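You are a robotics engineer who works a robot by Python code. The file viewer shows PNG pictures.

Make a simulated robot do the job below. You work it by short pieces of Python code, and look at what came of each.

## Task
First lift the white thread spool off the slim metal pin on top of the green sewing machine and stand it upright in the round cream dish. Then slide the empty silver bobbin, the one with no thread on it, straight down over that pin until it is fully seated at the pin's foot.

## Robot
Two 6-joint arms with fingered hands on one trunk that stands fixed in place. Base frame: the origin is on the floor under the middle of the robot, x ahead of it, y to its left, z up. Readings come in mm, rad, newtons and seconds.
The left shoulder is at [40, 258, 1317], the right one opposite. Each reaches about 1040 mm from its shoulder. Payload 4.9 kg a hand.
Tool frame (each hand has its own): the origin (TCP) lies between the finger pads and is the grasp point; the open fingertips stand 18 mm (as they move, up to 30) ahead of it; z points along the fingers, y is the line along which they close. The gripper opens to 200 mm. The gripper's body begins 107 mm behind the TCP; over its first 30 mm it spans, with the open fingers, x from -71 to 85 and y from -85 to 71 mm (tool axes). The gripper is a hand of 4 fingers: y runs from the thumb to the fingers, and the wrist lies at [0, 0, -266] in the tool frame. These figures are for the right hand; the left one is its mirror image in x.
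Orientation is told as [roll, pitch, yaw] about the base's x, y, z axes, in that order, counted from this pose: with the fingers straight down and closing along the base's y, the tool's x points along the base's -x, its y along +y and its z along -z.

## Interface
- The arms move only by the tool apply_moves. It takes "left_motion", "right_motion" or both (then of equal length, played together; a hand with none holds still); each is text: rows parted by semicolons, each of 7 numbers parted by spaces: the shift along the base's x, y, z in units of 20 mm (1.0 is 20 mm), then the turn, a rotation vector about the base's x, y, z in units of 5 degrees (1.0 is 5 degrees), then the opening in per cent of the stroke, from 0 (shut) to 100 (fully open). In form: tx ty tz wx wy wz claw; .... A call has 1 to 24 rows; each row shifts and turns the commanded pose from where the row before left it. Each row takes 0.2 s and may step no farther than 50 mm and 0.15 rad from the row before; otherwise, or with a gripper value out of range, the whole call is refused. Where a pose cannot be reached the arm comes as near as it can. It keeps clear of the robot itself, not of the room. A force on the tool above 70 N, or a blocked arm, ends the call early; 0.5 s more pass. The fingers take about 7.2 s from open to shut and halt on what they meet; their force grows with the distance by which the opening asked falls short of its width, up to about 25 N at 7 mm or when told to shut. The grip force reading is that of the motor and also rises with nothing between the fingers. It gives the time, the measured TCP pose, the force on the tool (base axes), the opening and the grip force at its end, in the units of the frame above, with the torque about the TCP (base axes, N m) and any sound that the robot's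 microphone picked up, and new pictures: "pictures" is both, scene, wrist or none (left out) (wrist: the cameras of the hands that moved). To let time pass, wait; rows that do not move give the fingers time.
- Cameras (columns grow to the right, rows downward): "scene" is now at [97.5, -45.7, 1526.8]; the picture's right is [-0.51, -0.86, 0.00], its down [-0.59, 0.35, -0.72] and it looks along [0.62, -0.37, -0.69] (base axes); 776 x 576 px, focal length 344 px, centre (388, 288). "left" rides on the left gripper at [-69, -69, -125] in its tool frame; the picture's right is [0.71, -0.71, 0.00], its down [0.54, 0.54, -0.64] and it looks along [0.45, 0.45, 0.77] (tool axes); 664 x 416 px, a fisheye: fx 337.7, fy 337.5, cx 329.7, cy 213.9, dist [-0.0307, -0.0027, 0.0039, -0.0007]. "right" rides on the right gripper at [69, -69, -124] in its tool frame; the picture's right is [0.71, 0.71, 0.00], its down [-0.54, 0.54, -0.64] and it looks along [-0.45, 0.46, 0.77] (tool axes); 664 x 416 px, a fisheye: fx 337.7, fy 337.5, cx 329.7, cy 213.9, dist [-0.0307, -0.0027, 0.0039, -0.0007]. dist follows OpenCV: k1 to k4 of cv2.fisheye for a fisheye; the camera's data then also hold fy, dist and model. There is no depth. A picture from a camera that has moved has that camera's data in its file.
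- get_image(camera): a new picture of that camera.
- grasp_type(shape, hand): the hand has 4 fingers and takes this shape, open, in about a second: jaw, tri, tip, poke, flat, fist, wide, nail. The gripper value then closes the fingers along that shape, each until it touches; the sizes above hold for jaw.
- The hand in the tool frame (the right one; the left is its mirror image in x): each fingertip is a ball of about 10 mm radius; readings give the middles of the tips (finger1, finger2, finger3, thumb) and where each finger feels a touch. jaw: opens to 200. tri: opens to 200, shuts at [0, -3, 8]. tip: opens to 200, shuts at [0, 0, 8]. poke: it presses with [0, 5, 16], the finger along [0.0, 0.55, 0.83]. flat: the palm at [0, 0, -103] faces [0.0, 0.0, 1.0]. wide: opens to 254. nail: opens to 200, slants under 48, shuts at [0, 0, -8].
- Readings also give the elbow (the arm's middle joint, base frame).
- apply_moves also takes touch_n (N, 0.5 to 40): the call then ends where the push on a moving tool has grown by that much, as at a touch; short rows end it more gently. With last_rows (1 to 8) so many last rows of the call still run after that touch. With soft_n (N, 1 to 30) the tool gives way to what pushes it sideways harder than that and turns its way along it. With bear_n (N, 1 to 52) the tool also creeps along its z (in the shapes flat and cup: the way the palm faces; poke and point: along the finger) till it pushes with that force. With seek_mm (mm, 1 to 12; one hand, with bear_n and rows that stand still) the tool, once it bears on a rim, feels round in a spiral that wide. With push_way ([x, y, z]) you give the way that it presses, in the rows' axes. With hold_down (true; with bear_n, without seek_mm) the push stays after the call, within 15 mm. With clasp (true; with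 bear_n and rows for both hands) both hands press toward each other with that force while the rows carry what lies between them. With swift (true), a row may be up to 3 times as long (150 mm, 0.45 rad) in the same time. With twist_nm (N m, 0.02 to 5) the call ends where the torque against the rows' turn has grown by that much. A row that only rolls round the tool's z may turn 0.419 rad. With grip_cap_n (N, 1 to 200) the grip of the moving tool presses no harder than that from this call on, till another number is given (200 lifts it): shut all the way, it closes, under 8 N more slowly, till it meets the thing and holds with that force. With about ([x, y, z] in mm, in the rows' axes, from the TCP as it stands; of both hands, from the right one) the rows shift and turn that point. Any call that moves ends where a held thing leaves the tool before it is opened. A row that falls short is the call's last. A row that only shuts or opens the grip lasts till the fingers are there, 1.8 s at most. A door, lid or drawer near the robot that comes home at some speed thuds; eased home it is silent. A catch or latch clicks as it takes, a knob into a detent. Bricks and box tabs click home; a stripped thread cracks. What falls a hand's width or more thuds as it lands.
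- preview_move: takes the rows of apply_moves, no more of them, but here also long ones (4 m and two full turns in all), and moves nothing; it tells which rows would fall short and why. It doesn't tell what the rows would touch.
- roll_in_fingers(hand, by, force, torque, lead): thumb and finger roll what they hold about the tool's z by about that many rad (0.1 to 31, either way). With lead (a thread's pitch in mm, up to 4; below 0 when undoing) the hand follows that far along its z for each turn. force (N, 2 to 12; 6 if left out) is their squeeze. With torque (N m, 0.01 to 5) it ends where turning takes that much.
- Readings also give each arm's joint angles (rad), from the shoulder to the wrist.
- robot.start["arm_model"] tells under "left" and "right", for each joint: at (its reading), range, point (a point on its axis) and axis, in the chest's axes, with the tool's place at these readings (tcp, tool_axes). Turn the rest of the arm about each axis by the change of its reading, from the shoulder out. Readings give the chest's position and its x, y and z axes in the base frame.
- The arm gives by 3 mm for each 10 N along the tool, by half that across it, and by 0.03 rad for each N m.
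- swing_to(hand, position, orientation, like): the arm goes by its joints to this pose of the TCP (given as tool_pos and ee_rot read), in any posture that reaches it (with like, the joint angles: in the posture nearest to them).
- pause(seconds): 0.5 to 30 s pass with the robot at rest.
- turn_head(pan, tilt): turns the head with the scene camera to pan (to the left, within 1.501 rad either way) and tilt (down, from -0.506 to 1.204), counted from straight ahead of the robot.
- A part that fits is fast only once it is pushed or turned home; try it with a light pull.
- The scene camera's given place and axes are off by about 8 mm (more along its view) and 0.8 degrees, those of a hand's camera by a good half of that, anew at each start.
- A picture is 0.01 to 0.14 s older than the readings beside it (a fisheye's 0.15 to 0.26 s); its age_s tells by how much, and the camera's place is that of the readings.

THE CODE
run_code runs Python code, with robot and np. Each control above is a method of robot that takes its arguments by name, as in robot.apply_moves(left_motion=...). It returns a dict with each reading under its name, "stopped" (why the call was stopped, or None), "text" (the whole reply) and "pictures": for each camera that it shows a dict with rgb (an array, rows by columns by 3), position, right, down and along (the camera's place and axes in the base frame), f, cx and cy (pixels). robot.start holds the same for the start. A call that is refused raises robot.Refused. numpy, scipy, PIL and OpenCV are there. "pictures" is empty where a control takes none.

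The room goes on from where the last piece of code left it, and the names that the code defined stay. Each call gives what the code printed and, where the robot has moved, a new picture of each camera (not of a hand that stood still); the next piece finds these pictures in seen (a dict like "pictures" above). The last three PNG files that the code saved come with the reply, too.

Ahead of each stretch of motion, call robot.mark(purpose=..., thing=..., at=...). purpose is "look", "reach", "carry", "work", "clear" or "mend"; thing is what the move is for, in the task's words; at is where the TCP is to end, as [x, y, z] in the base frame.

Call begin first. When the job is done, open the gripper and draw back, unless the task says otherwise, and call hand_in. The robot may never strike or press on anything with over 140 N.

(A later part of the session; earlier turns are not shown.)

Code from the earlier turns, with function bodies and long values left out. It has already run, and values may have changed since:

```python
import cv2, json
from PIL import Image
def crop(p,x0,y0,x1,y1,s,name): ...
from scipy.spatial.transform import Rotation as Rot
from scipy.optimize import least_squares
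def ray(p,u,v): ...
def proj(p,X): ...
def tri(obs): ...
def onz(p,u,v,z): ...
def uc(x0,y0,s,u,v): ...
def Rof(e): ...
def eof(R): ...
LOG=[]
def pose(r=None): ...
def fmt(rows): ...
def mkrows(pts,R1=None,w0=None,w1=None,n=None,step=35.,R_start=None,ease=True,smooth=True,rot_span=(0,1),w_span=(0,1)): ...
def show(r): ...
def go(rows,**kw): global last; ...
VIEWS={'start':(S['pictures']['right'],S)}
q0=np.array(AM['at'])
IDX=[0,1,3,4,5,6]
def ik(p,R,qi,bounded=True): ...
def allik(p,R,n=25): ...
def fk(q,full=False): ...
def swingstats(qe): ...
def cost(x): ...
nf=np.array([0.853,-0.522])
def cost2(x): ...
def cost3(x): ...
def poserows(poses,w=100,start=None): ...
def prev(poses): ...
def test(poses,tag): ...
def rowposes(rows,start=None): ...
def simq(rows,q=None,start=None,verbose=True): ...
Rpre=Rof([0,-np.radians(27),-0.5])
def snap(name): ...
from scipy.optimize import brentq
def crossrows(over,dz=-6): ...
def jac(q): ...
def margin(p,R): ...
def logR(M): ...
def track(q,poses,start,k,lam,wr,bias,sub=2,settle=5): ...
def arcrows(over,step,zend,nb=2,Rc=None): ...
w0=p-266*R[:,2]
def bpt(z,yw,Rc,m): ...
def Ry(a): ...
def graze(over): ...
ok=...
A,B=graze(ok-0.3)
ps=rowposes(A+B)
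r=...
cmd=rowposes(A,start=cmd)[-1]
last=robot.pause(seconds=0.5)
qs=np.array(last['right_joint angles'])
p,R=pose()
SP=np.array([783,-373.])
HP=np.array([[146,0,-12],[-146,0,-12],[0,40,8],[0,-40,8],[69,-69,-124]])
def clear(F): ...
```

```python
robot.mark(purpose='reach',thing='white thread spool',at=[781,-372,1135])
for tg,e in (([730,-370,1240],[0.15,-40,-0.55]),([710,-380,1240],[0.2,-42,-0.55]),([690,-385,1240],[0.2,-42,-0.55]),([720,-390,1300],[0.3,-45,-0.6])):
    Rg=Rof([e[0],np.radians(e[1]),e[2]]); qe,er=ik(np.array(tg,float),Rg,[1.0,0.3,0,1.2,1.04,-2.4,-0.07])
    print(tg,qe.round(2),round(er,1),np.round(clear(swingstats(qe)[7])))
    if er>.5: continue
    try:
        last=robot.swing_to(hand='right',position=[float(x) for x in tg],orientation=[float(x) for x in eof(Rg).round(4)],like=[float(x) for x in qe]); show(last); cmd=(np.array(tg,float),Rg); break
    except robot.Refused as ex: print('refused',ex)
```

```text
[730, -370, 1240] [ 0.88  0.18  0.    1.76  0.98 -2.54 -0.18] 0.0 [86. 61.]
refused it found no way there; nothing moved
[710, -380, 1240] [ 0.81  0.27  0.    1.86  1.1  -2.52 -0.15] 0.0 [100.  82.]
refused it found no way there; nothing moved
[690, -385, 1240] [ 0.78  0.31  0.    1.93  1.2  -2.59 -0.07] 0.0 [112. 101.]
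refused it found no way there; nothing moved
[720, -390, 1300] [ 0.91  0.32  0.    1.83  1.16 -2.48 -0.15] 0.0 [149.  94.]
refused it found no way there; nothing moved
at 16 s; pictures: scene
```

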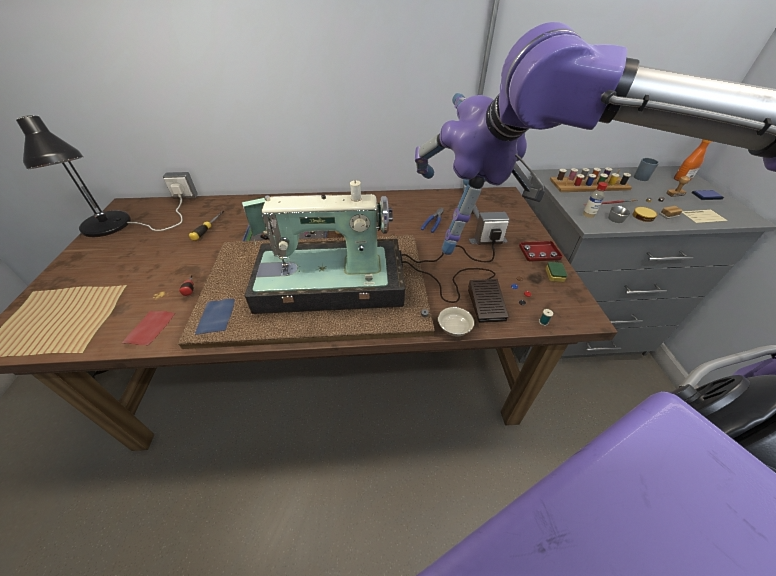

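```python
def pull(q):
    q=np.array(q,float);qq=q.copy();qq[1]=np.pi/2
    J=jac(qq)[0].copy();J[:3]/=1000;n=np.linalg.svd(J)[2][-1];n=n/n[1]
    return n.round(2),round(float(n@(q0-q)[IDX]),2)
print('d1',pull(LOG[0]['right_joint angles']),'d2',pull(qs))
pc_,Rc_=cmd; wc=pc_-266*Rc_[:,2]; print(wc)
def arc2(N,over=1.0,dz=50,dp=0.145,roll=0.0,exit_m=12):
    ps=[]
    for i in range(1,N+1):
        Ri=Ry(-dp*i)@Rc_@Rot.from_rotvec([0,0,roll*i]).as_matrix(); ps.append((bpt(wc[2]-dz*i,wc[1],Ri,-over),Ri))
    Ri=Ry(-0.04)@Ri; ps.append((bpt(wc[2]-dz*N-15,wc[1]+8,Ri,exit_m),Ri))
    return ps
q=qs.copy()
for a,B in arc2(7)[:-1]:
    q,e=ik(a,B,q);print(a.round(0),B[:,2].round(2),q.round(2),pull(q),np.round(clear([(a,B)])))
def track2(q,poses,start,k,lam,wr,mu,sub=2,settle=5):
    q=np.array(q,float); a0,B0=start; seq=[]
    for a,B in poses:
        rv=Rot.from_matrix(B@B0.T).as_rotvec()
        for j in range(1,sub+1): seq.append((a0+(a-a0)*j/sub,Rot.from_rotvec(rv*j/sub).as_matrix()@B0))
        a0,B0=a,B
    seq+=[seq[-1]]*settle
    for a,B in seq:
        for it in range(k):
            J,x,Rx=jac(q);J[:3]/=1000;J[3:]*=wr
            e=np.r_[(a-x)/1000,wr*logR(B@Rx.T)]
            dq=np.linalg.solve(J.T@J+(lam**2+mu)*np.eye(6),J.T@e+mu*(q0-q)[IDX])
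            dq*=min(1,0.2/np.abs(dq).max()); q[IDX]+=dq
    return q
M2=[(k,lam,wr,mu) for k,lam in ((2,.05),(10,.05),(20,.02)) for wr in (.2,1) for mu in (0,22e-6)]
print('rest',np.round([track2(qs,[cmd],cmd,*m,settle=20)[1] for m in M2],2))
for N in (3,4,5,6):
    ps=arc2(N); rows=poserows(ps,30,start=cmd)
    print(N,np.round([track2(qs,ps,cmd,*m)[1] for m in M2],2),np.round([np.linalg.norm(r_[:3])*20 for r_ in rows]),robot.preview_move(right_motion=fmt(rows))['text'].split('\n')[0])
```

```text
d1 (array([-0.43,  1.  , -0.  , -0.4 , -0.37,  1.47]), 0.92) d2 (array([-0.43,  1.  ,  0.  ,  0.02,  1.14, -0.12]), 4.0)
[ 391.2863247  -418.15385236 1431.52044537]
[ 607. -450. 1212.] [ 0.76 -0.12 -0.64] [ 0.17  1.57  0.    2.22  1.38 -1.32  0.09] (array([-0.43,  1.  , -0.  , -0.05,  0.99,  0.22]), 4.43) [173.  87.]
[ 635. -450. 1193.] [ 0.85 -0.12 -0.52] [ 0.04  1.57  0.    2.22  1.05 -1.1   0.19] (array([-0.43,  1.  , -0.  , -0.21,  0.78,  0.61]), 4.48) [143.  64.]
[ 651. -450. 1177.] [ 0.91 -0.12 -0.39] [-0.1   1.57  0.    2.22  0.68 -0.95  0.39] (array([-0.43,  1.  , -0.  , -0.41,  0.47,  1.04]), 4.21) [126.  47.]
[ 655. -450. 1163.] [ 0.96 -0.12 -0.26] [-0.23  1.57  0.    2.22  0.27 -0.89  0.68] (array([-0.43,  1.  , -0.  , -0.46,  0.04,  1.35]), 2.87) [121.  33.]
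[ 646. -450. 1151.] [ 0.99 -0.12 -0.11] [-0.38  1.57  0.    2.22 -0.12 -0.94  1.01] (array([-0.43,  1.  , -0.  , -0.2 , -0.4 ,  1.35]), 0.57) [130.  21.]
[ 624. -450. 1139.] [ 0.99 -0.12  0.03] [-0.53  1.57  0.    2.22 -0.42 -1.08  1.32] (array([-0.43,  1.  , -0.  ,  0.24, -0.75,  1.13]), -1.61) [154.   9.]
[ 585. -450. 1127.] [ 0.98 -0.12  0.17] [-0.69  1.57  0.    2.22 -0.64 -1.31  1.59] (array([-0.43,  1.  ,  0.  ,  0.63, -0.99,  0.91]), -3.22) [180.  29.]
rest [1.65 1.81 1.6  1.75 1.58 1.81 1.57 1.75 1.57 1.81 1.57 1.75]
3 [1.19 1.43 1.18 1.25 1.18 1.97 1.18 1.97 1.18 1.97 1.18 1.97] [46. 34. 23. 14.] every row is in reach
4 [1.19 1.27 1.18 1.22 1.18 1.95 1.18 1.96 1.18 1.95 1.18 1.96] [46. 34. 23. 14. 12.] right hand would fall short: row 4 (row 4: the arm can't take that pose from this posture; short by 11.0 mm and 0.122 rad; another posture of the arm reaches the last pose)
5 [1.18 1.23 1.18 1.2  1.18 1.22 1.18 1.2  1.18 1.92 1.18 1.94] [46. 34. 23. 14. 15. 10.] right hand would fall short: row 4, 5 (row 4: the arm can't take that pose from this posture; short by 11.0 mm and 0.122 rad; another posture of the arm reaches the last pose)
6 [1.18 1.19 1.19 1.19 1.18 1.19 1.18 1.18 1.18 1.19 1.18 1.18] [46. 34. 23. 14. 15. 26.  9.] right hand would fall short: row 4, 5, 6 (row 4: the arm can't take that pose from this posture; short by 11.0 mm and 0.122 rad; another posture of the arm reaches the last pose)
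at 16 s; pictures: scene
```

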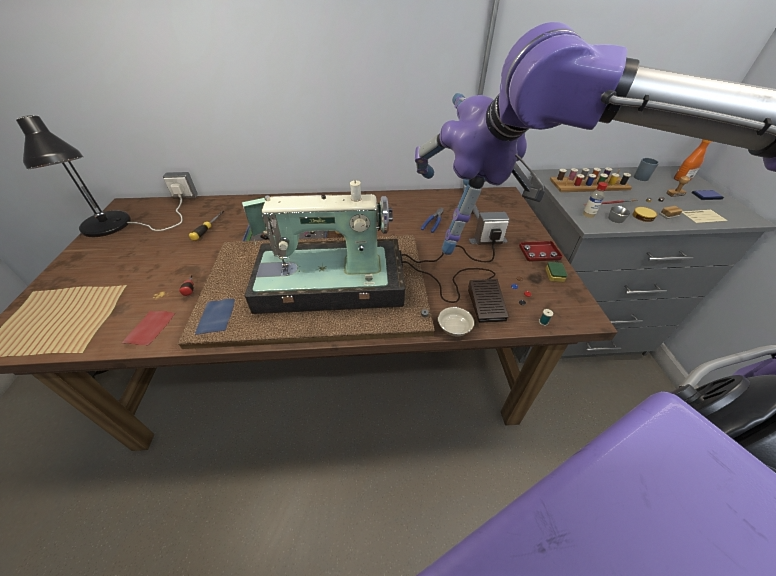

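```python
def arc3(over,N=9,zend=1185,ptot=1.2):
    ps=[]
    for i in range(1,N+1):
        u=i/N
        Ri=Ry(-ptot*u)@Rc_; ps.append((bpt(wc[2]+(zend-wc[2])*u,wc[1],Ri,-over),Ri))
    ps.append((bpt(zend-10,wc[1]+10,Ri,8),Ri))
    ps.append((bpt(zend-14,wc[1]+32,Ri,30),Ri))
    return ps
ppre=np.array([758,-364,1205.])
for over in (1,0.5,0,-0.5,-1):
    ps=arc3(over); rows=poserows(ps,30,start=cmd)
    B=mkrows([ps[-1][0],ps[-1][0]+[30,20,0],ppre+[-25,-5,20],ppre],R1=Rpre,R_start=ps[-1][1],w1=60,n=12)
    print(over,np.round([track2(qs,ps,cmd,*m)[1] for m in M2],2),robot.preview_move(right_motion=fmt(rows+B))['text'].split('\n')[0])
print(np.round([np.linalg.norm(r_[:3])*20 for r_ in rows]),[(f[0].round(0),np.round(clear([f]))) for f in ps])
simq(B,q=[-0.2,1.0,0,2.2,-0.5,-1.0,0.5],start=ps[-1])
```

```text
1 [0.95 0.95 0.94 0.95 0.94 0.95 0.94 0.95 0.94 0.95 0.94 0.95] every row is in reach
0.5 [0.95 0.95 0.94 0.95 0.94 0.95 0.94 0.95 0.94 0.95 0.94 0.95] every row is in reach
0 [0.95 0.95 0.94 0.95 0.94 0.95 0.94 0.95 0.94 0.95 0.94 0.95] every row is in reach
-0.5 [0.95 0.95 0.94 0.95 0.94 0.95 0.94 0.95 0.94 0.95 0.94 0.95] every row is in reach
-1 [0.95 0.95 0.94 0.95 0.94 0.95 0.94 0.95 0.94 0.95 0.94 0.95] every row is in reach
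[35. 27. 21. 15. 10.  8. 10. 15. 20. 14. 23.] [(array([ 603., -450., 1232.]), array([185., 108.])), (array([ 629., -450., 1233.]), array([165., 104.])), (array([ 650., -450., 1237.]), array([153.,  85.])), (array([ 664., -450., 1242.]), array([149.,  59.])), (array([ 671., -450., 1249.]), array([138.,  39.])), (array([ 673., -450., 1256.]), array([120.,  27.])), (array([ 667., -450., 1264.]), array([109.,  25.])), (array([ 654., -450., 1272.]), array([104.,  33.])), (array([ 635., -450., 1278.]), array([107.,  44.])), (array([ 632., -440., 1268.]), array([109.,  37.])), (array([ 639., -418., 1264.]), array([104.,  37.]))]
[ 643. -415. 1264.] [ 0.95 -0.12  0.3 ] [-0.13  0.96  0.    2.24 -0.55 -0.76  0.68] 0.0 [107.  37.]
[ 651. -410. 1262.] [ 0.97 -0.13  0.21] [-0.08  0.96  0.    2.26 -0.29 -0.8   0.47] 0.0 [112.  39.]
[ 661. -405. 1259.] [ 0.99 -0.13  0.09] [ 0.01  0.92  0.    2.27  0.03 -0.9   0.2 ] 0.0 [118.  43.]
[ 673. -398. 1255.] [ 0.99 -0.14 -0.06] [ 0.14  0.8   0.    2.27  0.35 -1.1  -0.08] 0.0 [127.  50.]
[ 686. -392. 1249.] [ 0.96 -0.15 -0.22] [ 0.3   0.64  0.    2.22  0.58 -1.39 -0.25] 0.0 [135.  58.]
[ 700. -385. 1242.] [ 0.91 -0.16 -0.38] [ 0.46  0.47  0.    2.15  0.72 -1.72 -0.32] 0.0 [119.  67.]
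[ 713. -380. 1235.] [ 0.83 -0.18 -0.53] [ 0.61  0.34  0.    2.03  0.8  -2.01 -0.32] 0.0 [103.  76.]
[ 726. -374. 1227.] [ 0.73 -0.19 -0.65] [ 0.74  0.24  0.    1.9   0.86 -2.25 -0.28] 0.0 [89. 83.]
[ 737. -370. 1220.] [ 0.63 -0.2  -0.75] [ 0.84  0.18  0.    1.75  0.91 -2.44 -0.22] 0.0 [77. 88.]
[ 747. -367. 1213.] [ 0.53 -0.21 -0.82] [ 0.93  0.14  0.    1.61  0.96 -2.58 -0.16] 0.0 [69. 91.]
[ 754. -365. 1208.] [ 0.45 -0.21 -0.87] [ 0.99  0.12  0.    1.5   1.   -2.67 -0.1 ] 0.0 [63. 88.]
[ 758. -364. 1205.] [ 0.4  -0.22 -0.89] [ 1.03  0.11  0.    1.43  1.02 -2.72 -0.07] 0.0 [60. 86.]
at 16 s; pictures: scene
```

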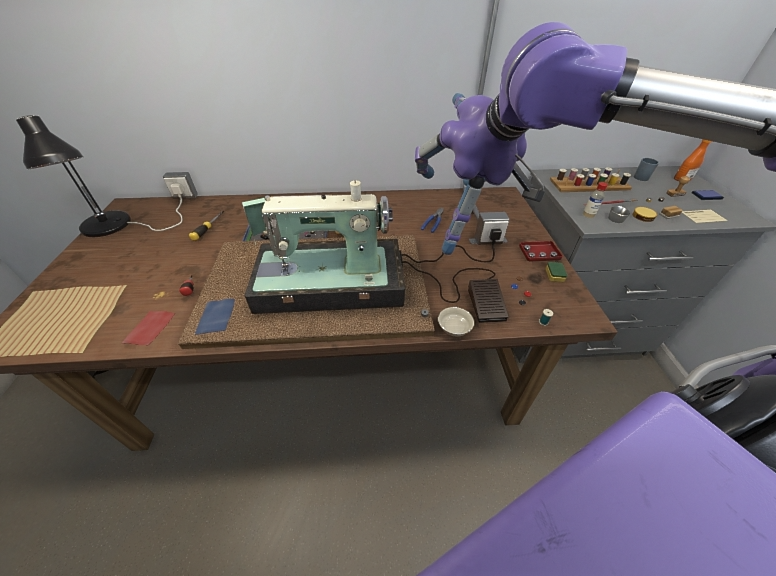

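```python
def go(rows,**kw):
    global last,cmd
    last=robot.apply_moves(right_motion=fmt(rows),**kw); LOG.append(last); show(last)
    if last['stopped'] or any('out of reach' in k for k in last) or 'bear_n' in kw or 'soft_n' in kw: cmd=pose()
    else: cmd=rowposes(rows,start=cmd)[-1]
    print('  cmd',cmd[0].round(1),eof(cmd[1]).round(3))
    return last
ps=arc3(0); rows=poserows(ps,30,start=cmd)
robot.mark(purpose='mend',thing='white thread spool',at=[float(x) for x in ps[-1][0]])
r=go(rows[:9])
if r['right_joint angles'][1]<1.56 and not r['stopped']:
    r=go(rows[9:])
    if r['right_joint angles'][1]<1.3:
        B=mkrows([cmd[0],cmd[0]+[30,20,0],ppre+[-25,-5,20],ppre],R1=Rpre,R_start=cmd[1],w1=60,n=15)
        t=robot.preview_move(right_motion=fmt(B))['text'];print(t)
        if 'fall short' not in t:
            robot.mark(purpose='reach',thing='white thread spool',at=[781,-372,1135])
            r=go(B); snap('pre')
```

```text
stopped None
  clock 18.3
  right_tool_pos [634.6, -449.6, 1278.6]
  right_ee_rot [2.226, -0.955, -2.257]
  right_contact_force [-0.3, -0.1, 0.7]
  right_torque [0.01, -0.01, 0.04]
  right_width 59.4
  right_grasp_force 0.0
  right_fingertips [[145.9, 0.2, -13.8], [0.0, 38.7, 8.1], [-143.0, 0.0, -10.6], [0.6, -39.7, 8.2]]
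  right_joint angles [-0.365, 1.578, 0.0, 2.211, -0.557, -1.199, 1.477]
  right joints allow a turn about the tool's z of [1.571, -4.538]
  cmd [ 633.7 -449.7 1277.8] [ 2.217 -0.953 -2.249]
at 18 s; pictures: scene, right
```

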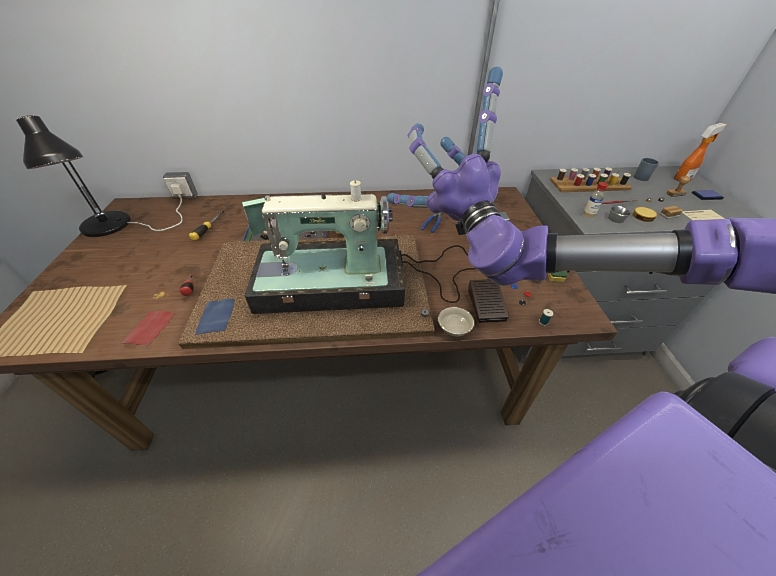

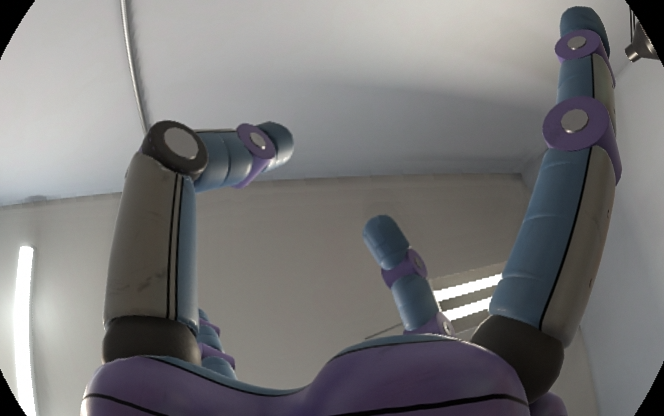

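```python
qs=np.array(last['right_joint angles']); p,R=pose()
print(margin(*cmd),margin(p,R),pull(qs))
J=jac(qs)[0].copy();J[:3]/=1000;Pi=np.linalg.pinv(J,rcond=0.005)
print('dq2 per 50mm',(Pi[1,:3]*0.05).round(3),'per .15rad',(Pi[1,3:]*0.15).round(3),'goal rotvec',Rot.from_matrix(Rpre@R.T).as_rotvec().round(2))
B=mkrows([ps[-1][0],ps[-1][0]+[30,20,0],ppre+[-25,-5,20],ppre],R1=Rpre,R_start=ps[-1][1],w1=60,n=12)
q=np.array([-0.2,1.0,0,2.2,-0.5,-1.0,0.5]);SW=[]
for a,Bm in rowposes(B,start=ps[-1]):
    for off in ([0,0,0],[-30,20,20],[-20,45,20]):
        q,e=ik(a+off,Bm,q)
        if q[1]<0.52 and e<.5:
            st=swingstats(q);c=clear(st[7]);print((a+off).round(0),Bm[:,2].round(2),q.round(2),np.round(st[:4],1),np.round(c));SW.append((a+off,Bm,q,st[0],c))
```

```text
0.0 0.9068066304207605 (array([-0.44,  1.  , -0.  ,  0.47, -0.9 ,  1.  ]), -2.47)
dq2 per 50mm [ 0.038 -0.008  0.06 ] per .15rad [-0.056  0.09   0.044] goal rotvec [-0.06  1.51 -0.1 ]
[ 666. -347. 1269.] [ 0.96 -0.15 -0.22] [ 0.36  0.38  0.    2.31  0.53 -1.59 -0.35] [ 82.   30.7 294.4   1.2] [107.   6.]
[ 700. -385. 1242.] [ 0.91 -0.16 -0.38] [ 0.46  0.47  0.    2.15  0.72 -1.72 -0.32] [123.9  20.3 357.7   1.5] [107.   0.]
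[ 670. -365. 1262.] [ 0.91 -0.16 -0.38] [ 0.48  0.44  0.    2.24  0.76 -1.87 -0.26] [113.5  26.5 348.7   1.5] [107.   4.]
[ 680. -340. 1262.] [ 0.91 -0.16 -0.38] [ 0.51  0.25  0.    2.22  0.64 -1.9  -0.37] [119.1  36.  392.1   1.6] [107.   1.]
[ 713. -380. 1235.] [ 0.83 -0.18 -0.53] [ 0.61  0.34  0.    2.03  0.8  -2.01 -0.32] [163.8  27.8 464.    1.9] [97.  0.]
[ 683. -360. 1255.] [ 0.83 -0.18 -0.53] [ 0.62  0.29  0.    2.13  0.85 -2.17 -0.25] [153.8  36.7 455.9   1.9] [107.   0.]
[ 693. -335. 1255.] [ 0.83 -0.18 -0.53] [ 0.64  0.15  0.    2.1   0.72 -2.17 -0.32] [156.5  44.3 492.5   2. ] [107.   0.]
[ 726. -374. 1227.] [ 0.73 -0.19 -0.65] [ 0.74  0.24  0.    1.9   0.86 -2.25 -0.28] [201.4  37.3 564.7   2.2] [81.  0.]
[ 696. -354. 1247.] [ 0.73 -0.19 -0.65] [ 0.74  0.19  0.    1.99  0.94 -2.43 -0.18] [190.9  49.2 556.1   2.3] [100.   0.]
[ 706. -329. 1247.] [ 0.73 -0.19 -0.65] [ 0.76  0.09  0.    1.97  0.8  -2.41 -0.24] [192.1  55.3 588.9   2.3] [89.  0.]
[ 737. -370. 1220.] [ 0.63 -0.2  -0.75] [ 0.84  0.18  0.    1.75  0.91 -2.44 -0.22] [235.2  48.3 655.3   2.5] [68.  0.]
[ 707. -350. 1240.] [ 0.63 -0.2  -0.75] [ 0.84  0.13  0.    1.85  1.03 -2.65 -0.07] [224.5  63.1 646.8   2.6] [83.  0.]
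[ 717. -325. 1240.] [ 0.63 -0.2  -0.75] [ 0.86  0.05  0.    1.82  0.9  -2.61 -0.13] [224.9  68.  677.5   2.6] [70.  0.]
[ 747. -367. 1213.] [ 0.53 -0.21 -0.82] [ 0.93  0.14  0.    1.61  0.96 -2.58 -0.16] [264.   58.8 732.3   2.8] [59.  0.]
[ 717. -347. 1233.] [ 0.53 -0.21 -0.82] [ 0.92  0.1   0.    1.71  1.16 -2.86  0.07] [254.1  77.6 726.    2.9] [69.  0.]
[ 727. -322. 1233.] [ 0.53 -0.21 -0.82] [ 0.94  0.02  0.    1.68  1.02 -2.79 -0.  ] [253.9  80.9 754.6   2.9] [54.  0.]
[ 754. -365. 1208.] [ 0.45 -0.21 -0.87] [ 0.99  0.12  0.    1.5   1.   -2.67 -0.1 ] [286.1  67.  790.8   3. ] [55.  0.]
[ 758. -364. 1205.] [ 0.4  -0.22 -0.89] [ 1.03  0.11  0.    1.43  1.02 -2.72 -0.07] [299.1  71.8 825.1   3.1] [54.  0.]
at 18 s; pictures: none, as the robot has not moved
```

```python
def track3(q,poses,start,k,lam,wr,b,sub):
    q=np.array(q,float); a0,B0=start; seq=[]
    for a,B in poses:
        rv=Rot.from_matrix(B@B0.T).as_rotvec()
        for j in range(1,sub+1): seq.append((a0+(a-a0)*j/sub,Rot.from_rotvec(rv*j/sub).as_matrix()@B0))
        a0,B0=a,B
    for a,B in seq+[seq[-1]]*2:
        for it in range(k):
            J,x,Rx=jac(q);J[:3]/=1000;J[3:]*=wr
            e=np.r_[(a-x)/1000,wr*logR(B@Rx.T)]
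            dq=np.linalg.solve(J.T@J+lam**2*np.eye(6),J.T@e+np.array([0,b*110e-6,0,0,0,0]))
            dq*=min(1,0.2/np.abs(dq).max()); q[IDX]+=dq
    return q[1]
M3=[(k,lam,.5,b,sub) for k,lam in ((2,.05),(10,.05),(15,.01)) for b in (0.01,0.1) for sub in (2,4)]
ax=-Pi[1,3:]/np.linalg.norm(Pi[1,3:])
pc_,Rc_=cmd
def exitposes(spec):
    out=[];Ri=Rc_;pi=pc_
    for ang,dp,m in spec:
        Ri=Rot.from_rotvec(ax*ang).as_matrix()@Ri; pi=pi+dp
        pi=pi+np.array([0,brentq(lambda y:margin(pi+[0,y,0],Ri)-m,-80,120),0]); out.append((pi,Ri))
    return out
EX={'a':[(.148,[-5,0,-12],6),(.1,[0,0,-5],20),(0,[5,0,0],35)],'b':[(.148,[-5,0,-12],15),(.05,[3,0,0],35)],'c':[(.3,[-12,0,-12],10),(.05,[3,0,0],35)],'d':[(.3,[-12,0,-12],25),(.03,[3,0,0],38)]}
for k_,spec in EX.items():
    e_=exitposes(spec); rows=poserows(e_,30,start=cmd)
    B=mkrows([e_[-1][0],e_[-1][0]+[30,20,0],ppre+[-25,-5,20],ppre],R1=Rpre,R_start=e_[-1][1],w1=60,n=12)
    print(k_,np.round([track3(qs,e_,cmd,*m) for m in M3],2),[(f[0].round(0),np.round(clear([f]))) for f in e_],robot.preview_move(right_motion=fmt(rows+B))['text'].split('\n')[0])
```

```text
a [1.   1.   1.   1.   1.   1.   1.   1.   1.   1.   2.15 2.15] [(array([ 629., -502., 1266.]), array([110.,  42.])), (array([ 629., -530., 1261.]), array([116.,  30.])), (array([ 634., -509., 1261.]), array([99., 36.]))] every row is in reach
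b [0.97 0.96 0.97 0.96 0.96 0.96 0.96 0.96 0.96 0.96 2.18 2.18] [(array([ 629., -485., 1266.]), array([102.,  42.])), (array([ 632., -477., 1266.]), array([91., 46.]))] every row is in reach
Traceback (most recent call last):
  File "code35", line 26, in <module>
    e_=exitposes(spec); rows=poserows(e_,30,start=cmd)
  File "code35", line 22, in exitposes
    pi=pi+np.array([0,brentq(lambda y:margin(pi+[0,y,0],Ri)-m,-80,120),0]); out.append((pi,Ri))
                      ~~~~~~^^^^^^^^^^^^^^^^^^^^^^^^^^^^^^^^^^^^^^^^^^
ValueError: f(a) and f(b) must have different signs
at 18 s; pictures: scene
```

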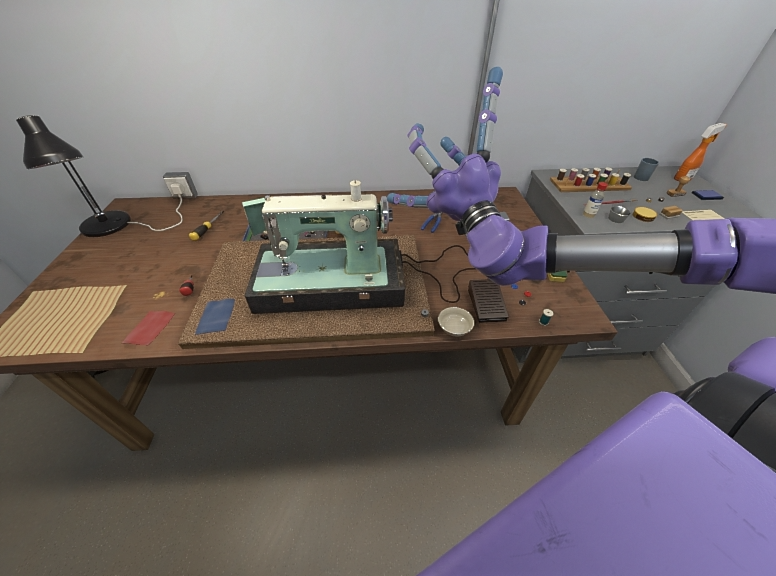

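```python
def exitposes(spec):
    out=[];Ri=Rc_;pi=pc_
    for ang,dp,m in spec:
        Ri=Rot.from_rotvec(ax*ang).as_matrix()@Ri; pi=pi+dp
        pi=pi+np.array([brentq(lambda x:margin(pi+[x,0,0],Ri)-m,-80,80),0,0]); out.append((pi,Ri))
    return out
e_=exitposes([(.148,[0,0,-20],9),(.03,[0,18,-3],30)]); rows=poserows(e_,30,start=cmd)
print(np.round([track3(qs,e_,cmd,*m) for m in M3],2),[(f[0].round(0),np.round(clear([f]))) for f in e_],[np.linalg.norm(r_[:3])*20 for r_ in rows])
def legB(c): return mkrows([c[0],c[0]+[65,30,0],ppre+[-25,-5,20],ppre],R1=Rpre,R_start=c[1],w1=60,n=17)
B=legB(e_[-1]); print([round(margin(*f)) for f in rowposes(B,start=e_[-1])],clear(rowposes(B,start=e_[-1])))
t=robot.preview_move(right_motion=fmt(rows+B))['text'];print(t)
if 'fall short' not in t and min(margin(*f) for f in rowposes(B,start=e_[-1]))>15:
    robot.mark(purpose='mend',thing='white thread spool',at=[float(x) for x in e_[-1][0]])
    r=go(rows)
    if r['right_joint angles'][1]<1.3:
        B=legB(cmd)
        t=robot.preview_move(right_motion=fmt(B))['text'];print(t)
        if 'fall short' not in t:
            robot.mark(purpose='reach',thing='white thread spool',at=[781,-372,1135])
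            r=go(B); snap('pre')
```

```text
[0.97 0.93 0.97 0.93 0.92 0.92 0.92 0.92 0.92 0.92 0.92 2.22] [(array([ 593., -450., 1258.]), array([130.,  48.])), (array([ 593., -432., 1255.]), array([128.,  53.]))] [np.float64(45.14293959135156), np.float64(18.257203609989578)]
[27, 22, 18, 16, 17, 24, 38, 59, 89, 126, 170, 219, 269, 317, 360, 393, 414] (np.float64(60.328229060102345), np.float64(52.00786335351479))
every row is in reach
right fingertips at the last pose, as now bent (base frame): [[639.0, -300.0, 1152.0], [781.0, -332.0, 1199.0], [866.0, -424.0, 1281.0], [743.0, -402.0, 1199.0]]
stopped None
  clock 19.6
  right_tool_pos [592.4, -431.2, 1255.9]
  right_ee_rot [2.291, -0.795, -2.38]
  right_contact_force [0.2, 0.0, -0.1]
  right_torque [-0.03, 0.0, 0.03]
  right_width 59.4
  right_grasp_force 0.2
  right_fingertips [[145.9, 0.2, -13.8], [0.0, 38.7, 8.1], [-143.0, 0.0, -10.6], [0.6, -39.7, 8.2]]
  right_joint angles [-0.271, 0.902, 0.0, 2.258, -0.956, -0.927, 1.121]
  right joints allow a turn about the tool's z of [1.745, -4.014]
  cmd [ 592.7 -431.7 1254.8] [ 2.288 -0.795 -2.372]
every row is in reach
right fingertips at the last pose, as now bent (base frame): [[639.0, -300.0, 1152.0], [781.0, -332.0, 1199.0], [866.0, -424.0, 1281.0], [743.0, -402.0, 1199.0]]
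stopped None
  clock 23.6
  right_tool_pos [758.1, -365.4, 1205.6]
  right_ee_rot [0.0, -0.475, -0.497]
  right_contact_force [0.0, -0.7, 0.1]
  right_torque [0.04, 0.04, 0.03]
  right_width 59.4
  right_grasp_force 0.1
  right_fingertips [[145.9, 0.2, -13.8], [0.0, 38.7, 8.1], [-143.0, 0.0, -10.6], [0.6, -39.7, 8.2]]
  right_joint angles [1.035, 0.105, 0.0, 1.421, 1.012, -2.712, -0.087]
  right joints allow a turn about the tool's z of [2.967, -2.793]
  cmd [ 758. -364. 1205.] [ 0.    -0.471 -0.5  ]
at 24 s; pictures: scene, right
```

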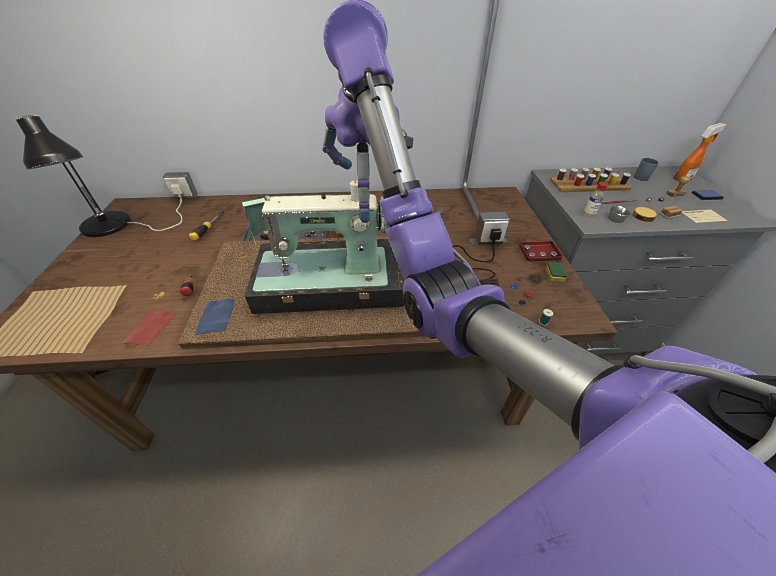

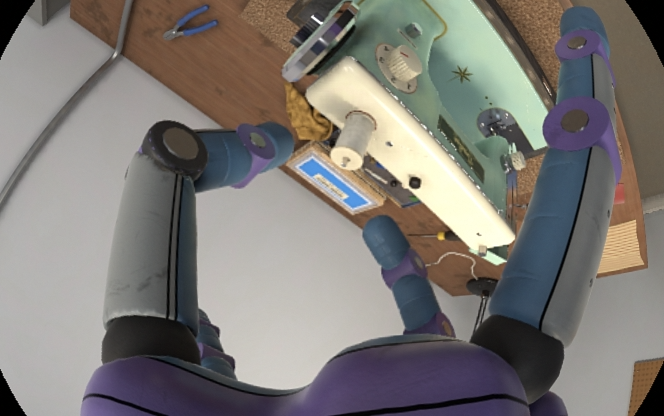

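```python
from PIL import ImageDraw
def tiles(items,half,s,name,cols=4):
    """items: (img,u,v,label); tile centred on rounded u,v with ticks"""
    T=[]
    for im,u,v,lab in items:
        x0,y0=int(round(u))-half,int(round(v))-half
        pad=cv2.copyMakeBorder(np.ascontiguousarray(im),100,100,100,100,cv2.BORDER_CONSTANT)
        c=cv2.resize(pad[y0+100:y0+100+2*half,x0+100:x0+100+2*half],None,fx=s,fy=s,interpolation=cv2.INTER_CUBIC)
        I=Image.fromarray(c);d=ImageDraw.Draw(I);d.text((3,3),f'{lab} x0={x0} y0={y0}',fill=(255,0,0))
        cx,cy=(u-x0+.5)*s,(v-y0+.5)*s; d.ellipse([cx-1.5,cy-1.5,cx+1.5,cy+1.5],fill=(255,0,0))
        T.append(I)
    W=2*half*s; out=Image.new('RGB',(W*min(cols,len(T)),W*((len(T)-1)//cols+1)))
    for i,I in enumerate(T): out.paste(I,((i%cols)*W,(i//cols)*W))
    out.save(name)
names=['start','a1','a2','a3','pre']
V={n:VIEWS[n][0] for n in names}
X,res=tri([(V['a1'],371.3,86),(V['pre'],347,158.5),(V['start'],329,319)]);print(X,res)
Xh,res=tri([(V['a1'],409,59),(V['pre'],389,144),(V['start'],343,305.5)]);print(Xh,res)
Xs,res=tri([(V['a2'],491,27),(V['pre'],463,74),(V['start'],367.3,243.2),(V['a3'],462,74)]);print(Xs,res)
tiles([(V[n]['rgb'],*proj(V[n],X),n) for n in names],22,9,'a.png',3)
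tiles([(V[n]['rgb'],*proj(V[n],Xh),n) for n in names]+[(V[n]['rgb'],*proj(V[n],Xs),n) for n in names if n!='a1'],12,12,'b.png',5)
for n in names:
    r=VIEWS[n][1];p_,R_=pose(r);c=V[n]
    print(n,(R_.T@(c['position']-p_)).round(2),(R_.T@c['right']).round(4),(R_.T@c['along']).round(4))
```

```text
[ 809.8 -366.2 1134.4] [2.7, 3.6, 5.4]
[ 822.  -337.6 1093.3] [3.6, 3.3, 6.5]
[ 858.9 -260.2  873.7] [3.1, 2.0, 7.5, 4.0]
start [  69.36  -70.52 -123.07] [ 0.7073  0.7069 -0.0013] [-0.4529  0.4544  0.7671]
a1 [  68.47  -69.85 -122.83] [ 0.7056  0.7087 -0.0016] [-0.4543  0.4541  0.7664]
a2 [  69.63  -68.77 -124.79] [ 0.7061  0.7081 -0.001 ] [-0.4544  0.4541  0.7663]
a3 [  69.97  -69.76 -125.84] [ 0.7083  0.706  -0.0002] [-0.4546  0.4563  0.7649]
pre [  67.07  -67.95 -123.32] [0.7074 0.7068 0.0001] [-0.4539  0.4541  0.7667]
at 24 s; pictures: a.png, b.png
```

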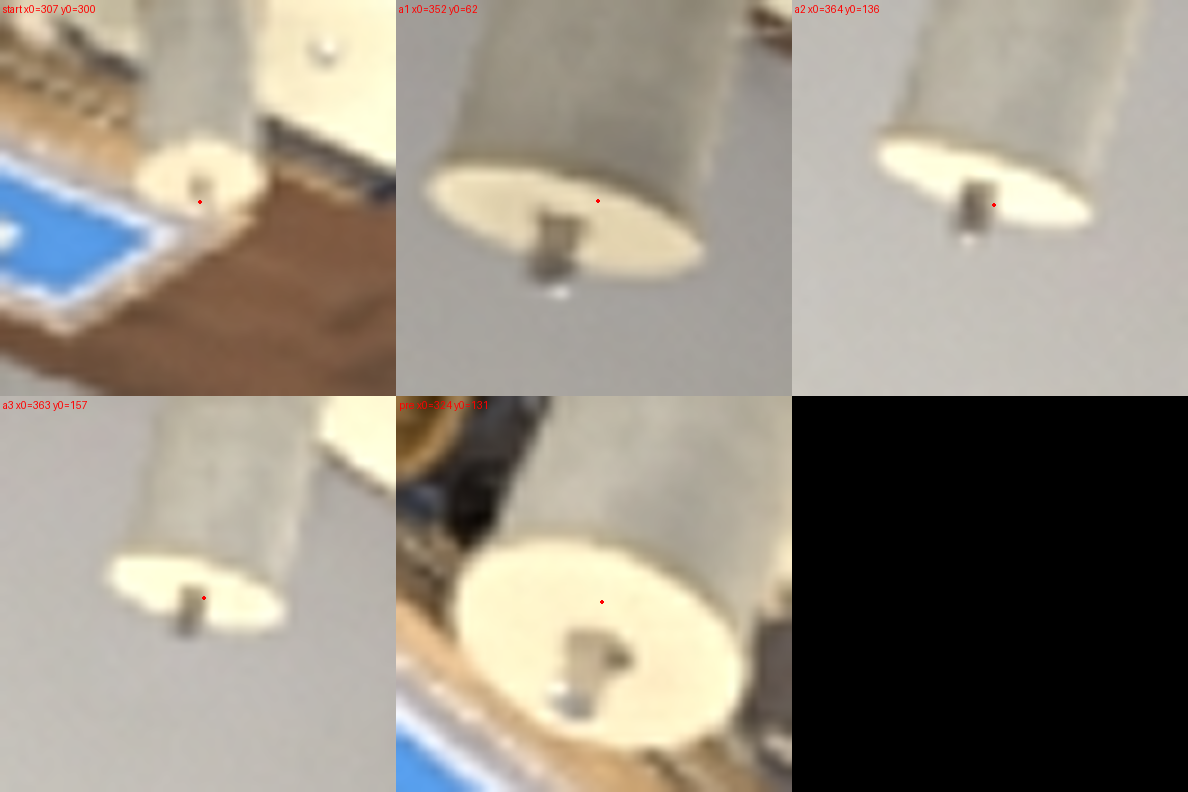

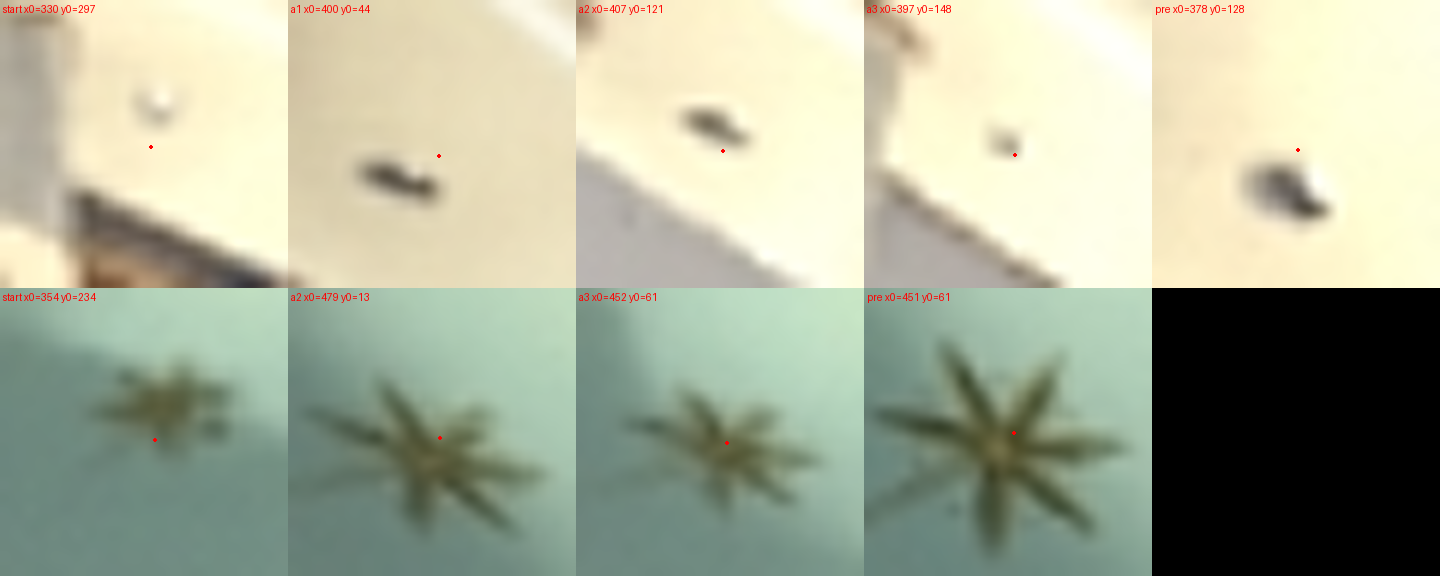

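```python
CAM_T=np.array([69.,-69.3,-124.]); 
_r=np.array([1,1,0])/np.sqrt(2); _a=np.array([-np.sin(np.radians(40))/np.sqrt(2),np.sin(np.radians(40))/np.sqrt(2),np.cos(np.radians(40))]); CAM_R=np.stack([_r,np.cross(_a,_r),_a],1)
print(CAM_R.round(4))
def toolcam(x=np.zeros(6),base=V['pre']):
    Rm=CAM_R@Rot.from_rotvec(x[3:]).as_matrix()
    d=dict(base);d.update(position=CAM_T+x[:3],right=Rm[:,0],down=Rm[:,1],along=Rm[:,2]);return d
tc=toolcam()
it=[]
for n in ('start','a1','pre'):
    ft=np.array(VIEWS[n][1]['right_fingertips'])
    for j in (0,1,3): it.append((V[n]['rgb'],*proj(tc,ft[j]),f'{n} f{j} r={337.7*10/np.linalg.norm(ft[j]-CAM_T):.1f}'))
tiles(it,33,6,'a.png',3)
```

```text
[[ 0.7071 -0.5417 -0.4545]
 [ 0.7071  0.5417  0.4545]
 [ 0.     -0.6428  0.766 ]]
at 24 s; pictures: a.png
```

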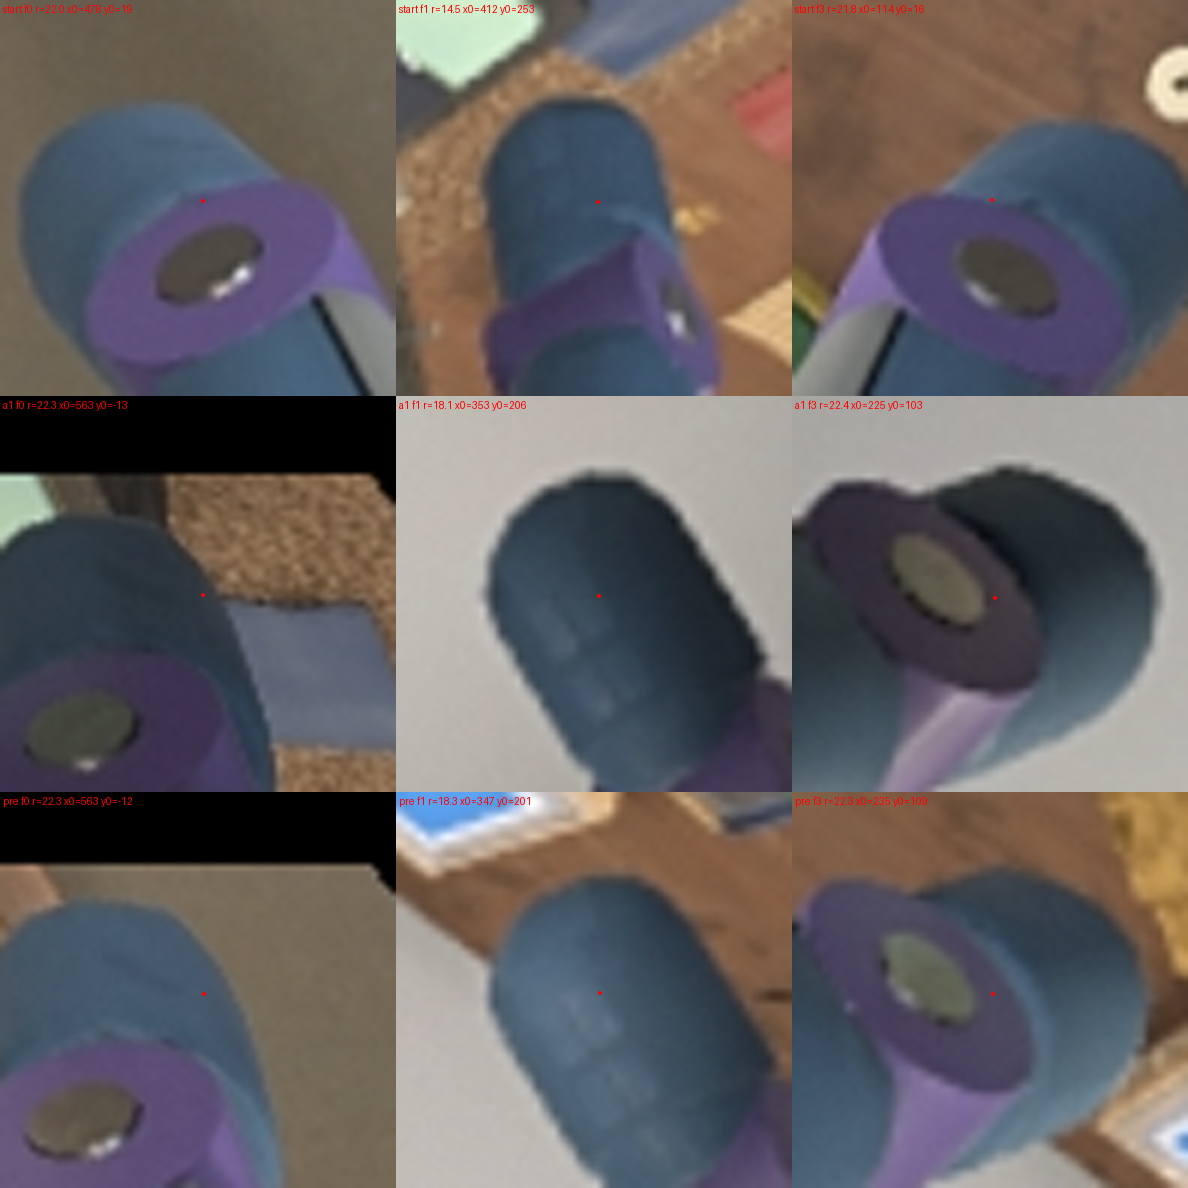

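```python
def camrays(p,uv):
    uv=np.atleast_2d(uv).astype(float)
    xd=(uv[:,0]-p['cx'])/p['f']; yd=(uv[:,1]-p['cy'])/p['fy']; td=np.hypot(xd,yd); k=p['dist']; t=td.copy()
    for i in range(15): t=td/(1+k[0]*t**2+k[1]*t**4+k[2]*t**6+k[3]*t**8)
    s=np.sin(t)/np.maximum(td,1e-9)
    return np.stack([xd*s,yd*s,np.cos(t)],1)
def Rcam(p): return np.stack([p['right'],p['down'],p['along']],1)
def viewpose(n):
    c,r=VIEWS[n][:2];p1,R1=pose(r)
    R2=Rcam(c)@CAM_R.T; Rm=Rot.from_matrix([R1,R2]).mean().as_matrix()
    return (p1+c['position']-Rm@CAM_T)/2,Rm
def mkcam(P_,x):
    p_,R_=P_;Rm=R_@CAM_R@Rot.from_rotvec(x[3:6]).as_matrix()
    d=dict(V['pre']);d.update(position=p_+R_@(CAM_T+x[:3]),right=Rm[:,0],down=Rm[:,1],along=Rm[:,2]);return d
def handmask(n):
    m=np.full((416,664),255,np.uint8)
    polys=[[(70,416),(75,330),(170,325),(185,300),(230,300),(250,370),(330,335),(470,310),(570,310),(600,416)]]
    if n=='start': polys+=[[(70,340),(75,110),(130,30),(190,30),(170,150),(200,340)],[(470,340),(500,130),(475,30),(540,30),(595,140),(590,340)],[(195,340),(200,262),(240,262),(245,380)],[(422,350),(422,262),(465,262),(475,350)]]
    else: polys+=[[(95,340),(110,150),(160,110),(290,108),(302,160),(205,200),(200,340)],[(475,330),(535,120),(530,0),(615,0),(628,180),(585,340)],[(400,345),(355,225),(390,205),(440,260),(465,345)]]
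    for q in polys: cv2.fillPoly(m,[np.array(q,np.int32)],0)
    return m
sift=cv2.SIFT_create(contrastThreshold=0.015)
FE={}
def feats(n):
    if n not in FE:
        g=cv2.cvtColor(cv2.resize(np.ascontiguousarray(VIEWS[n][0]['rgb']),None,fx=2,fy=2,interpolation=cv2.INTER_CUBIC),cv2.COLOR_RGB2GRAY)
        k,d=sift.detectAndCompute(g,cv2.resize(handmask(n),None,fx=2,fy=2,interpolation=cv2.INTER_NEAREST))
        d=np.sqrt(d/d.sum(1,keepdims=True))
        FE[n]=((np.array([a.pt for a in k])-0.25+.5)/2-.5,d)
    return FE[n]
def match(a,b,x=np.zeros(6),tol=0.03):
    (ua,da),(ub,db)=feats(a),feats(b);ca,cb=mkcam(viewpose(a),x),mkcam(viewpose(b),x)
    ra=camrays(ca,ua)@Rcam(ca).T;rb=camrays(cb,ub)@Rcam(cb).T;t=cb['position']-ca['position']
    na=np.cross(t,ra);na/=np.linalg.norm(na,axis=1,keepdims=True)
    D=np.sqrt(np.maximum(2-2*da@db.T,0));D[np.abs(na@rb.T)>tol]=2
    out=[]
    for i in range(len(ua)):
        o=np.argsort(D[i])[:2]
        if D[i,o[0]]<0.42 and D[i,o[0]]<0.75*D[i,o[1]] and D[:,o[0]].argmin()==i: out.append((i,o[0]))
    return out
import itertools
def tracks(names,x=np.zeros(6),tol=0.03):
    par={}
    def find(a):
        while par.setdefault(a,a)!=a: a=par[a]
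        return a
    for a,b in itertools.combinations(names,2):
        m=match(a,b,x,tol);print(a,b,len(m),end='; ')
        for i,j in m: par[find((a,*feats(a)[0][i].round(2)))]=find((b,*feats(b)[0][j].round(2)))
    G={}
    for k in list(par): G.setdefault(find(k),[]).append(k)
    return [g for g in G.values() if len({k[0] for k in g})==len(g)]
TR=tracks(names);print(len(TR),sum(len(t)>2 for t in TR))
def tt(x0,y0,s,u,v): return (x0+u/s-.5,y0+v/s-.5)
MAN={'top':[('start',*tt(307,300,9,200,179)),('a1',*tt(352,62,9,566-396,219)),('a2',*tt(364,136,9,985-792,184)),('a3',*tt(363,157,9,196,593-396)),('pre',*tt(324,131,9,599-396,644-396))],
 'hole':[('start',*tt(330,297,12,160,105)),('a1',*tt(400,44,12,401-288,180)),('a2',*tt(407,121,12,717-576,126)),('pre',*tt(378,128,12,1288-1152,190))],
 'star':[('start',*tt(354,234,12,163,407-288)),('a2',*tt(479,13,12,429-288,457-288)),('a3',*tt(452,61,12,728-576,451-288)),('pre',*tt(451,61,12,998-864,448-288))]}
from scipy.sparse import lil_matrix
def ba(names,TR,x0=None,sig=0.5,extra=None,verbose=True):
    VP=[viewpose(n) for n in names];nv=len(names);base=V['pre']
    vi=np.array([names.index(o[0]) for t in TR for o in t]);pi=np.array([k for k,t in enumerate(TR) for o in t])
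    rr=camrays(base,np.array([o[1:] for t in TR for o in t]))
    def cams(z): return [mkcam((VP[i][0]+z[6+6*i:9+6*i],Rot.from_rotvec(z[9+6*i:12+6*i]).as_matrix()@VP[i][1]),z) for i in range(nv)]
    def solve(z):
        C=cams(z);O=np.array([c['position'] for c in C])[vi];Rr=np.array([Rcam(c) for c in C])[vi]
        d=np.einsum('nij,nj->ni',Rr,rr);M=np.eye(3)-d[:,:,None]*d[:,None,:];w=np.ones(len(d))
        for it in range(3):
            A=np.zeros((len(TR),3,3));b=np.zeros((len(TR),3))
            np.add.at(A,pi,M*w[:,None,None]);np.add.at(b,pi,np.einsum('nij,nj->ni',M,O)*w[:,None])
            X=np.linalg.solve(A+1e-12*np.eye(3),b[...,None])[...,0];dist=np.linalg.norm(X[pi]-O,axis=1);w=(300/dist)**2
        return X,((X[pi]-O)/dist[:,None]-d)*337.7
    def f(z):
        X,e=solve(z);n=np.linalg.norm(e,axis=1)/sig;wt=np.sqrt(np.log1p((n/1.5)**2))*1.5/np.maximum(n,1e-9)
        pr=np.r_[z[:3]/3.0,z[3:6]/0.006,(z[6:].reshape(-1,6)/[.7,.7,.7,.0012,.0012,.0012]).ravel()]
        return np.r_[(e/sig*wt[:,None]).ravel(),pr,extra(z) if extra else []]
    z=np.zeros(6+6*nv)
    if x0 is not None: z[:6]=x0[:6]
    r=least_squares(f,z,x_scale=np.tile([1,1,1,.003,.003,.003],nv+1))
    X,e=solve(r.x);n=np.linalg.norm(e,axis=1);te=np.array([n[pi==k].max() for k in range(len(TR))])
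    if verbose:
        print('cam',r.x[:3].round(2),np.degrees(r.x[3:6]).round(2),'sd',(np.sqrt(np.diag(np.linalg.inv(r.jac.T@r.jac)))[:6]*[1,1,1,57,57,57]).round(2),'med',np.median(n).round(2),'inl',(te<1).sum(),len(TR))
        print((r.x[6:].reshape(-1,6)*[1,1,1,1e3,1e3,1e3]).round(1))
    return r.x,dict(zip(names,cams(r.x))),X,te
z,C,X,te=ba(names,list(MAN.values())+TR,sig=1.5)
TR2=[t for t,e in zip(TR,te[3:]) if e<1.5]
z,C,X,te=ba(names,list(MAN.values())+TR2,x0=z,sig=0.4);print(X[:3].round(1),te[:3].round(2))
```

```text
start a1 23; start a2 32; start a3 94; start pre 63; a1 a2 245; a1 a3 164; a1 pre 55; a2 a3 251; a2 pre 53; a3 pre 104; 683 152
cam [ 2.2  -3.6  -6.88] [-0.12 -0.24 -0.02] sd [1.98 2.53 1.49 0.18 0.1  0.11] med 0.36 inl 457 686
[[ 0.   0.2  0.1 -0.5 -1.6  0.5]
 [-0.4 -0.1 -1.1  1.   2.9 -0.2]
 [-0.1  0.1  0.5 -1.  -0.4  0.2]
 [ 0.2  0.1 -0.1 -0.1 -0.1 -0.4]
 [ 0.3 -0.3  0.6  0.6 -0.8  0.1]]
cam [  4.08  -4.16 -10.28] [ 0.08 -0.27 -0.  ] sd [1.71 2.38 1.24 0.16 0.09 0.1 ] med 0.14 inl 457 497
[[ 0.5  0.4  0.3  0.4 -0.5  0.7]
 [-0.1  0.3 -0.6  0.7  3.2 -0.7]
 [-0.3 -0.1  0.4 -1.2 -0.7  0.5]
 [-0.2 -0.5 -0.8  1.  -1.6  0.7]
 [ 0.  -0.   0.7 -0.8 -0.4 -1.1]]
[[ 820.8 -366.  1129.9]
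 [ 831.5 -335.7 1086.6]
 [ 858.7 -260.   870.8]] [0.34 0.23 0.26]
at 24 s; pictures: none, as the robot has not moved
```

```python
def balloutline(cam,c,r=10):
    d=np.array(c)-cam['position'];D=np.linalg.norm(d);d/=D;a=np.cross(d,[0.3,0.5,1]);a/=np.linalg.norm(a);b=np.cross(d,a);t=np.linspace(0,2*np.pi,40);s=r/D
    return cam['position']+D*(np.sqrt(1-s*s)*d+s*(np.cos(t)[:,None]*a+np.sin(t)[:,None]*b))
def overlay(im,cam,curves,uv,half,s):
    x0,y0=int(round(uv[0]))-half,int(round(uv[1]))-half
    pad=cv2.copyMakeBorder(np.ascontiguousarray(im),150,150,150,150,cv2.BORDER_CONSTANT)
    I=Image.fromarray(cv2.resize(pad[y0+150:y0+150+2*half,x0+150:x0+150+2*half],None,fx=s,fy=s,interpolation=cv2.INTER_CUBIC));d=ImageDraw.Draw(I)
    d.text((3,3),f'x0={x0} y0={y0} s={s}',fill=(255,0,0))
    for k,cv in enumerate(curves):
        for u,v in np.atleast_2d(proj(cam,cv)):
            cx,cy=(u-x0+.5)*s,(v-y0+.5)*s; d.ellipse([cx-1,cy-1,cx+1,cy+1],fill=[(255,0,0),(0,255,0),(0,120,255),(255,0,255)][k%4])
    return I
def grid(T,cols,name):
    W=max(t.size[0] for t in T);H=max(t.size[1] for t in T);out=Image.new('RGB',(W*min(cols,len(T)),H*((len(T)-1)//cols+1)))
    for i,I in enumerate(T): out.paste(I,((i%cols)*W,(i//cols)*H))
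    out.save(name)
def circ(c,r,n=(0,0,1),N=48):
    n=np.array(n,float);n/=np.linalg.norm(n);a=np.cross(n,[0,1,0.01]);a/=np.linalg.norm(a);b=np.cross(n,a);t=np.linspace(0,2*np.pi,N,endpoint=False)
    return np.array(c)+r*(np.cos(t)[:,None]*a+np.sin(t)[:,None]*b)
tc=toolcam(z[:6]);T=[]
for n in ('start','a1','pre'):
    ft=np.array(VIEWS[n][1]['right_fingertips'])
    for j in (0,1,3): T.append(overlay(V[n]['rgb'],tc,[balloutline(tc,ft[j])],proj(tc,ft[j]),30,6))
grid(T,3,'a.png')
top=X[0]
grid([overlay(V[n]['rgb'],C[n],[circ(top,12.2),circ(top-[0,0,43],12.2)],proj(C[n],top-[0,0,20]),40,7) for n in ('a1','pre')],2,'b.png')
```

```text
at 24 s; pictures: a.png, b.png
```

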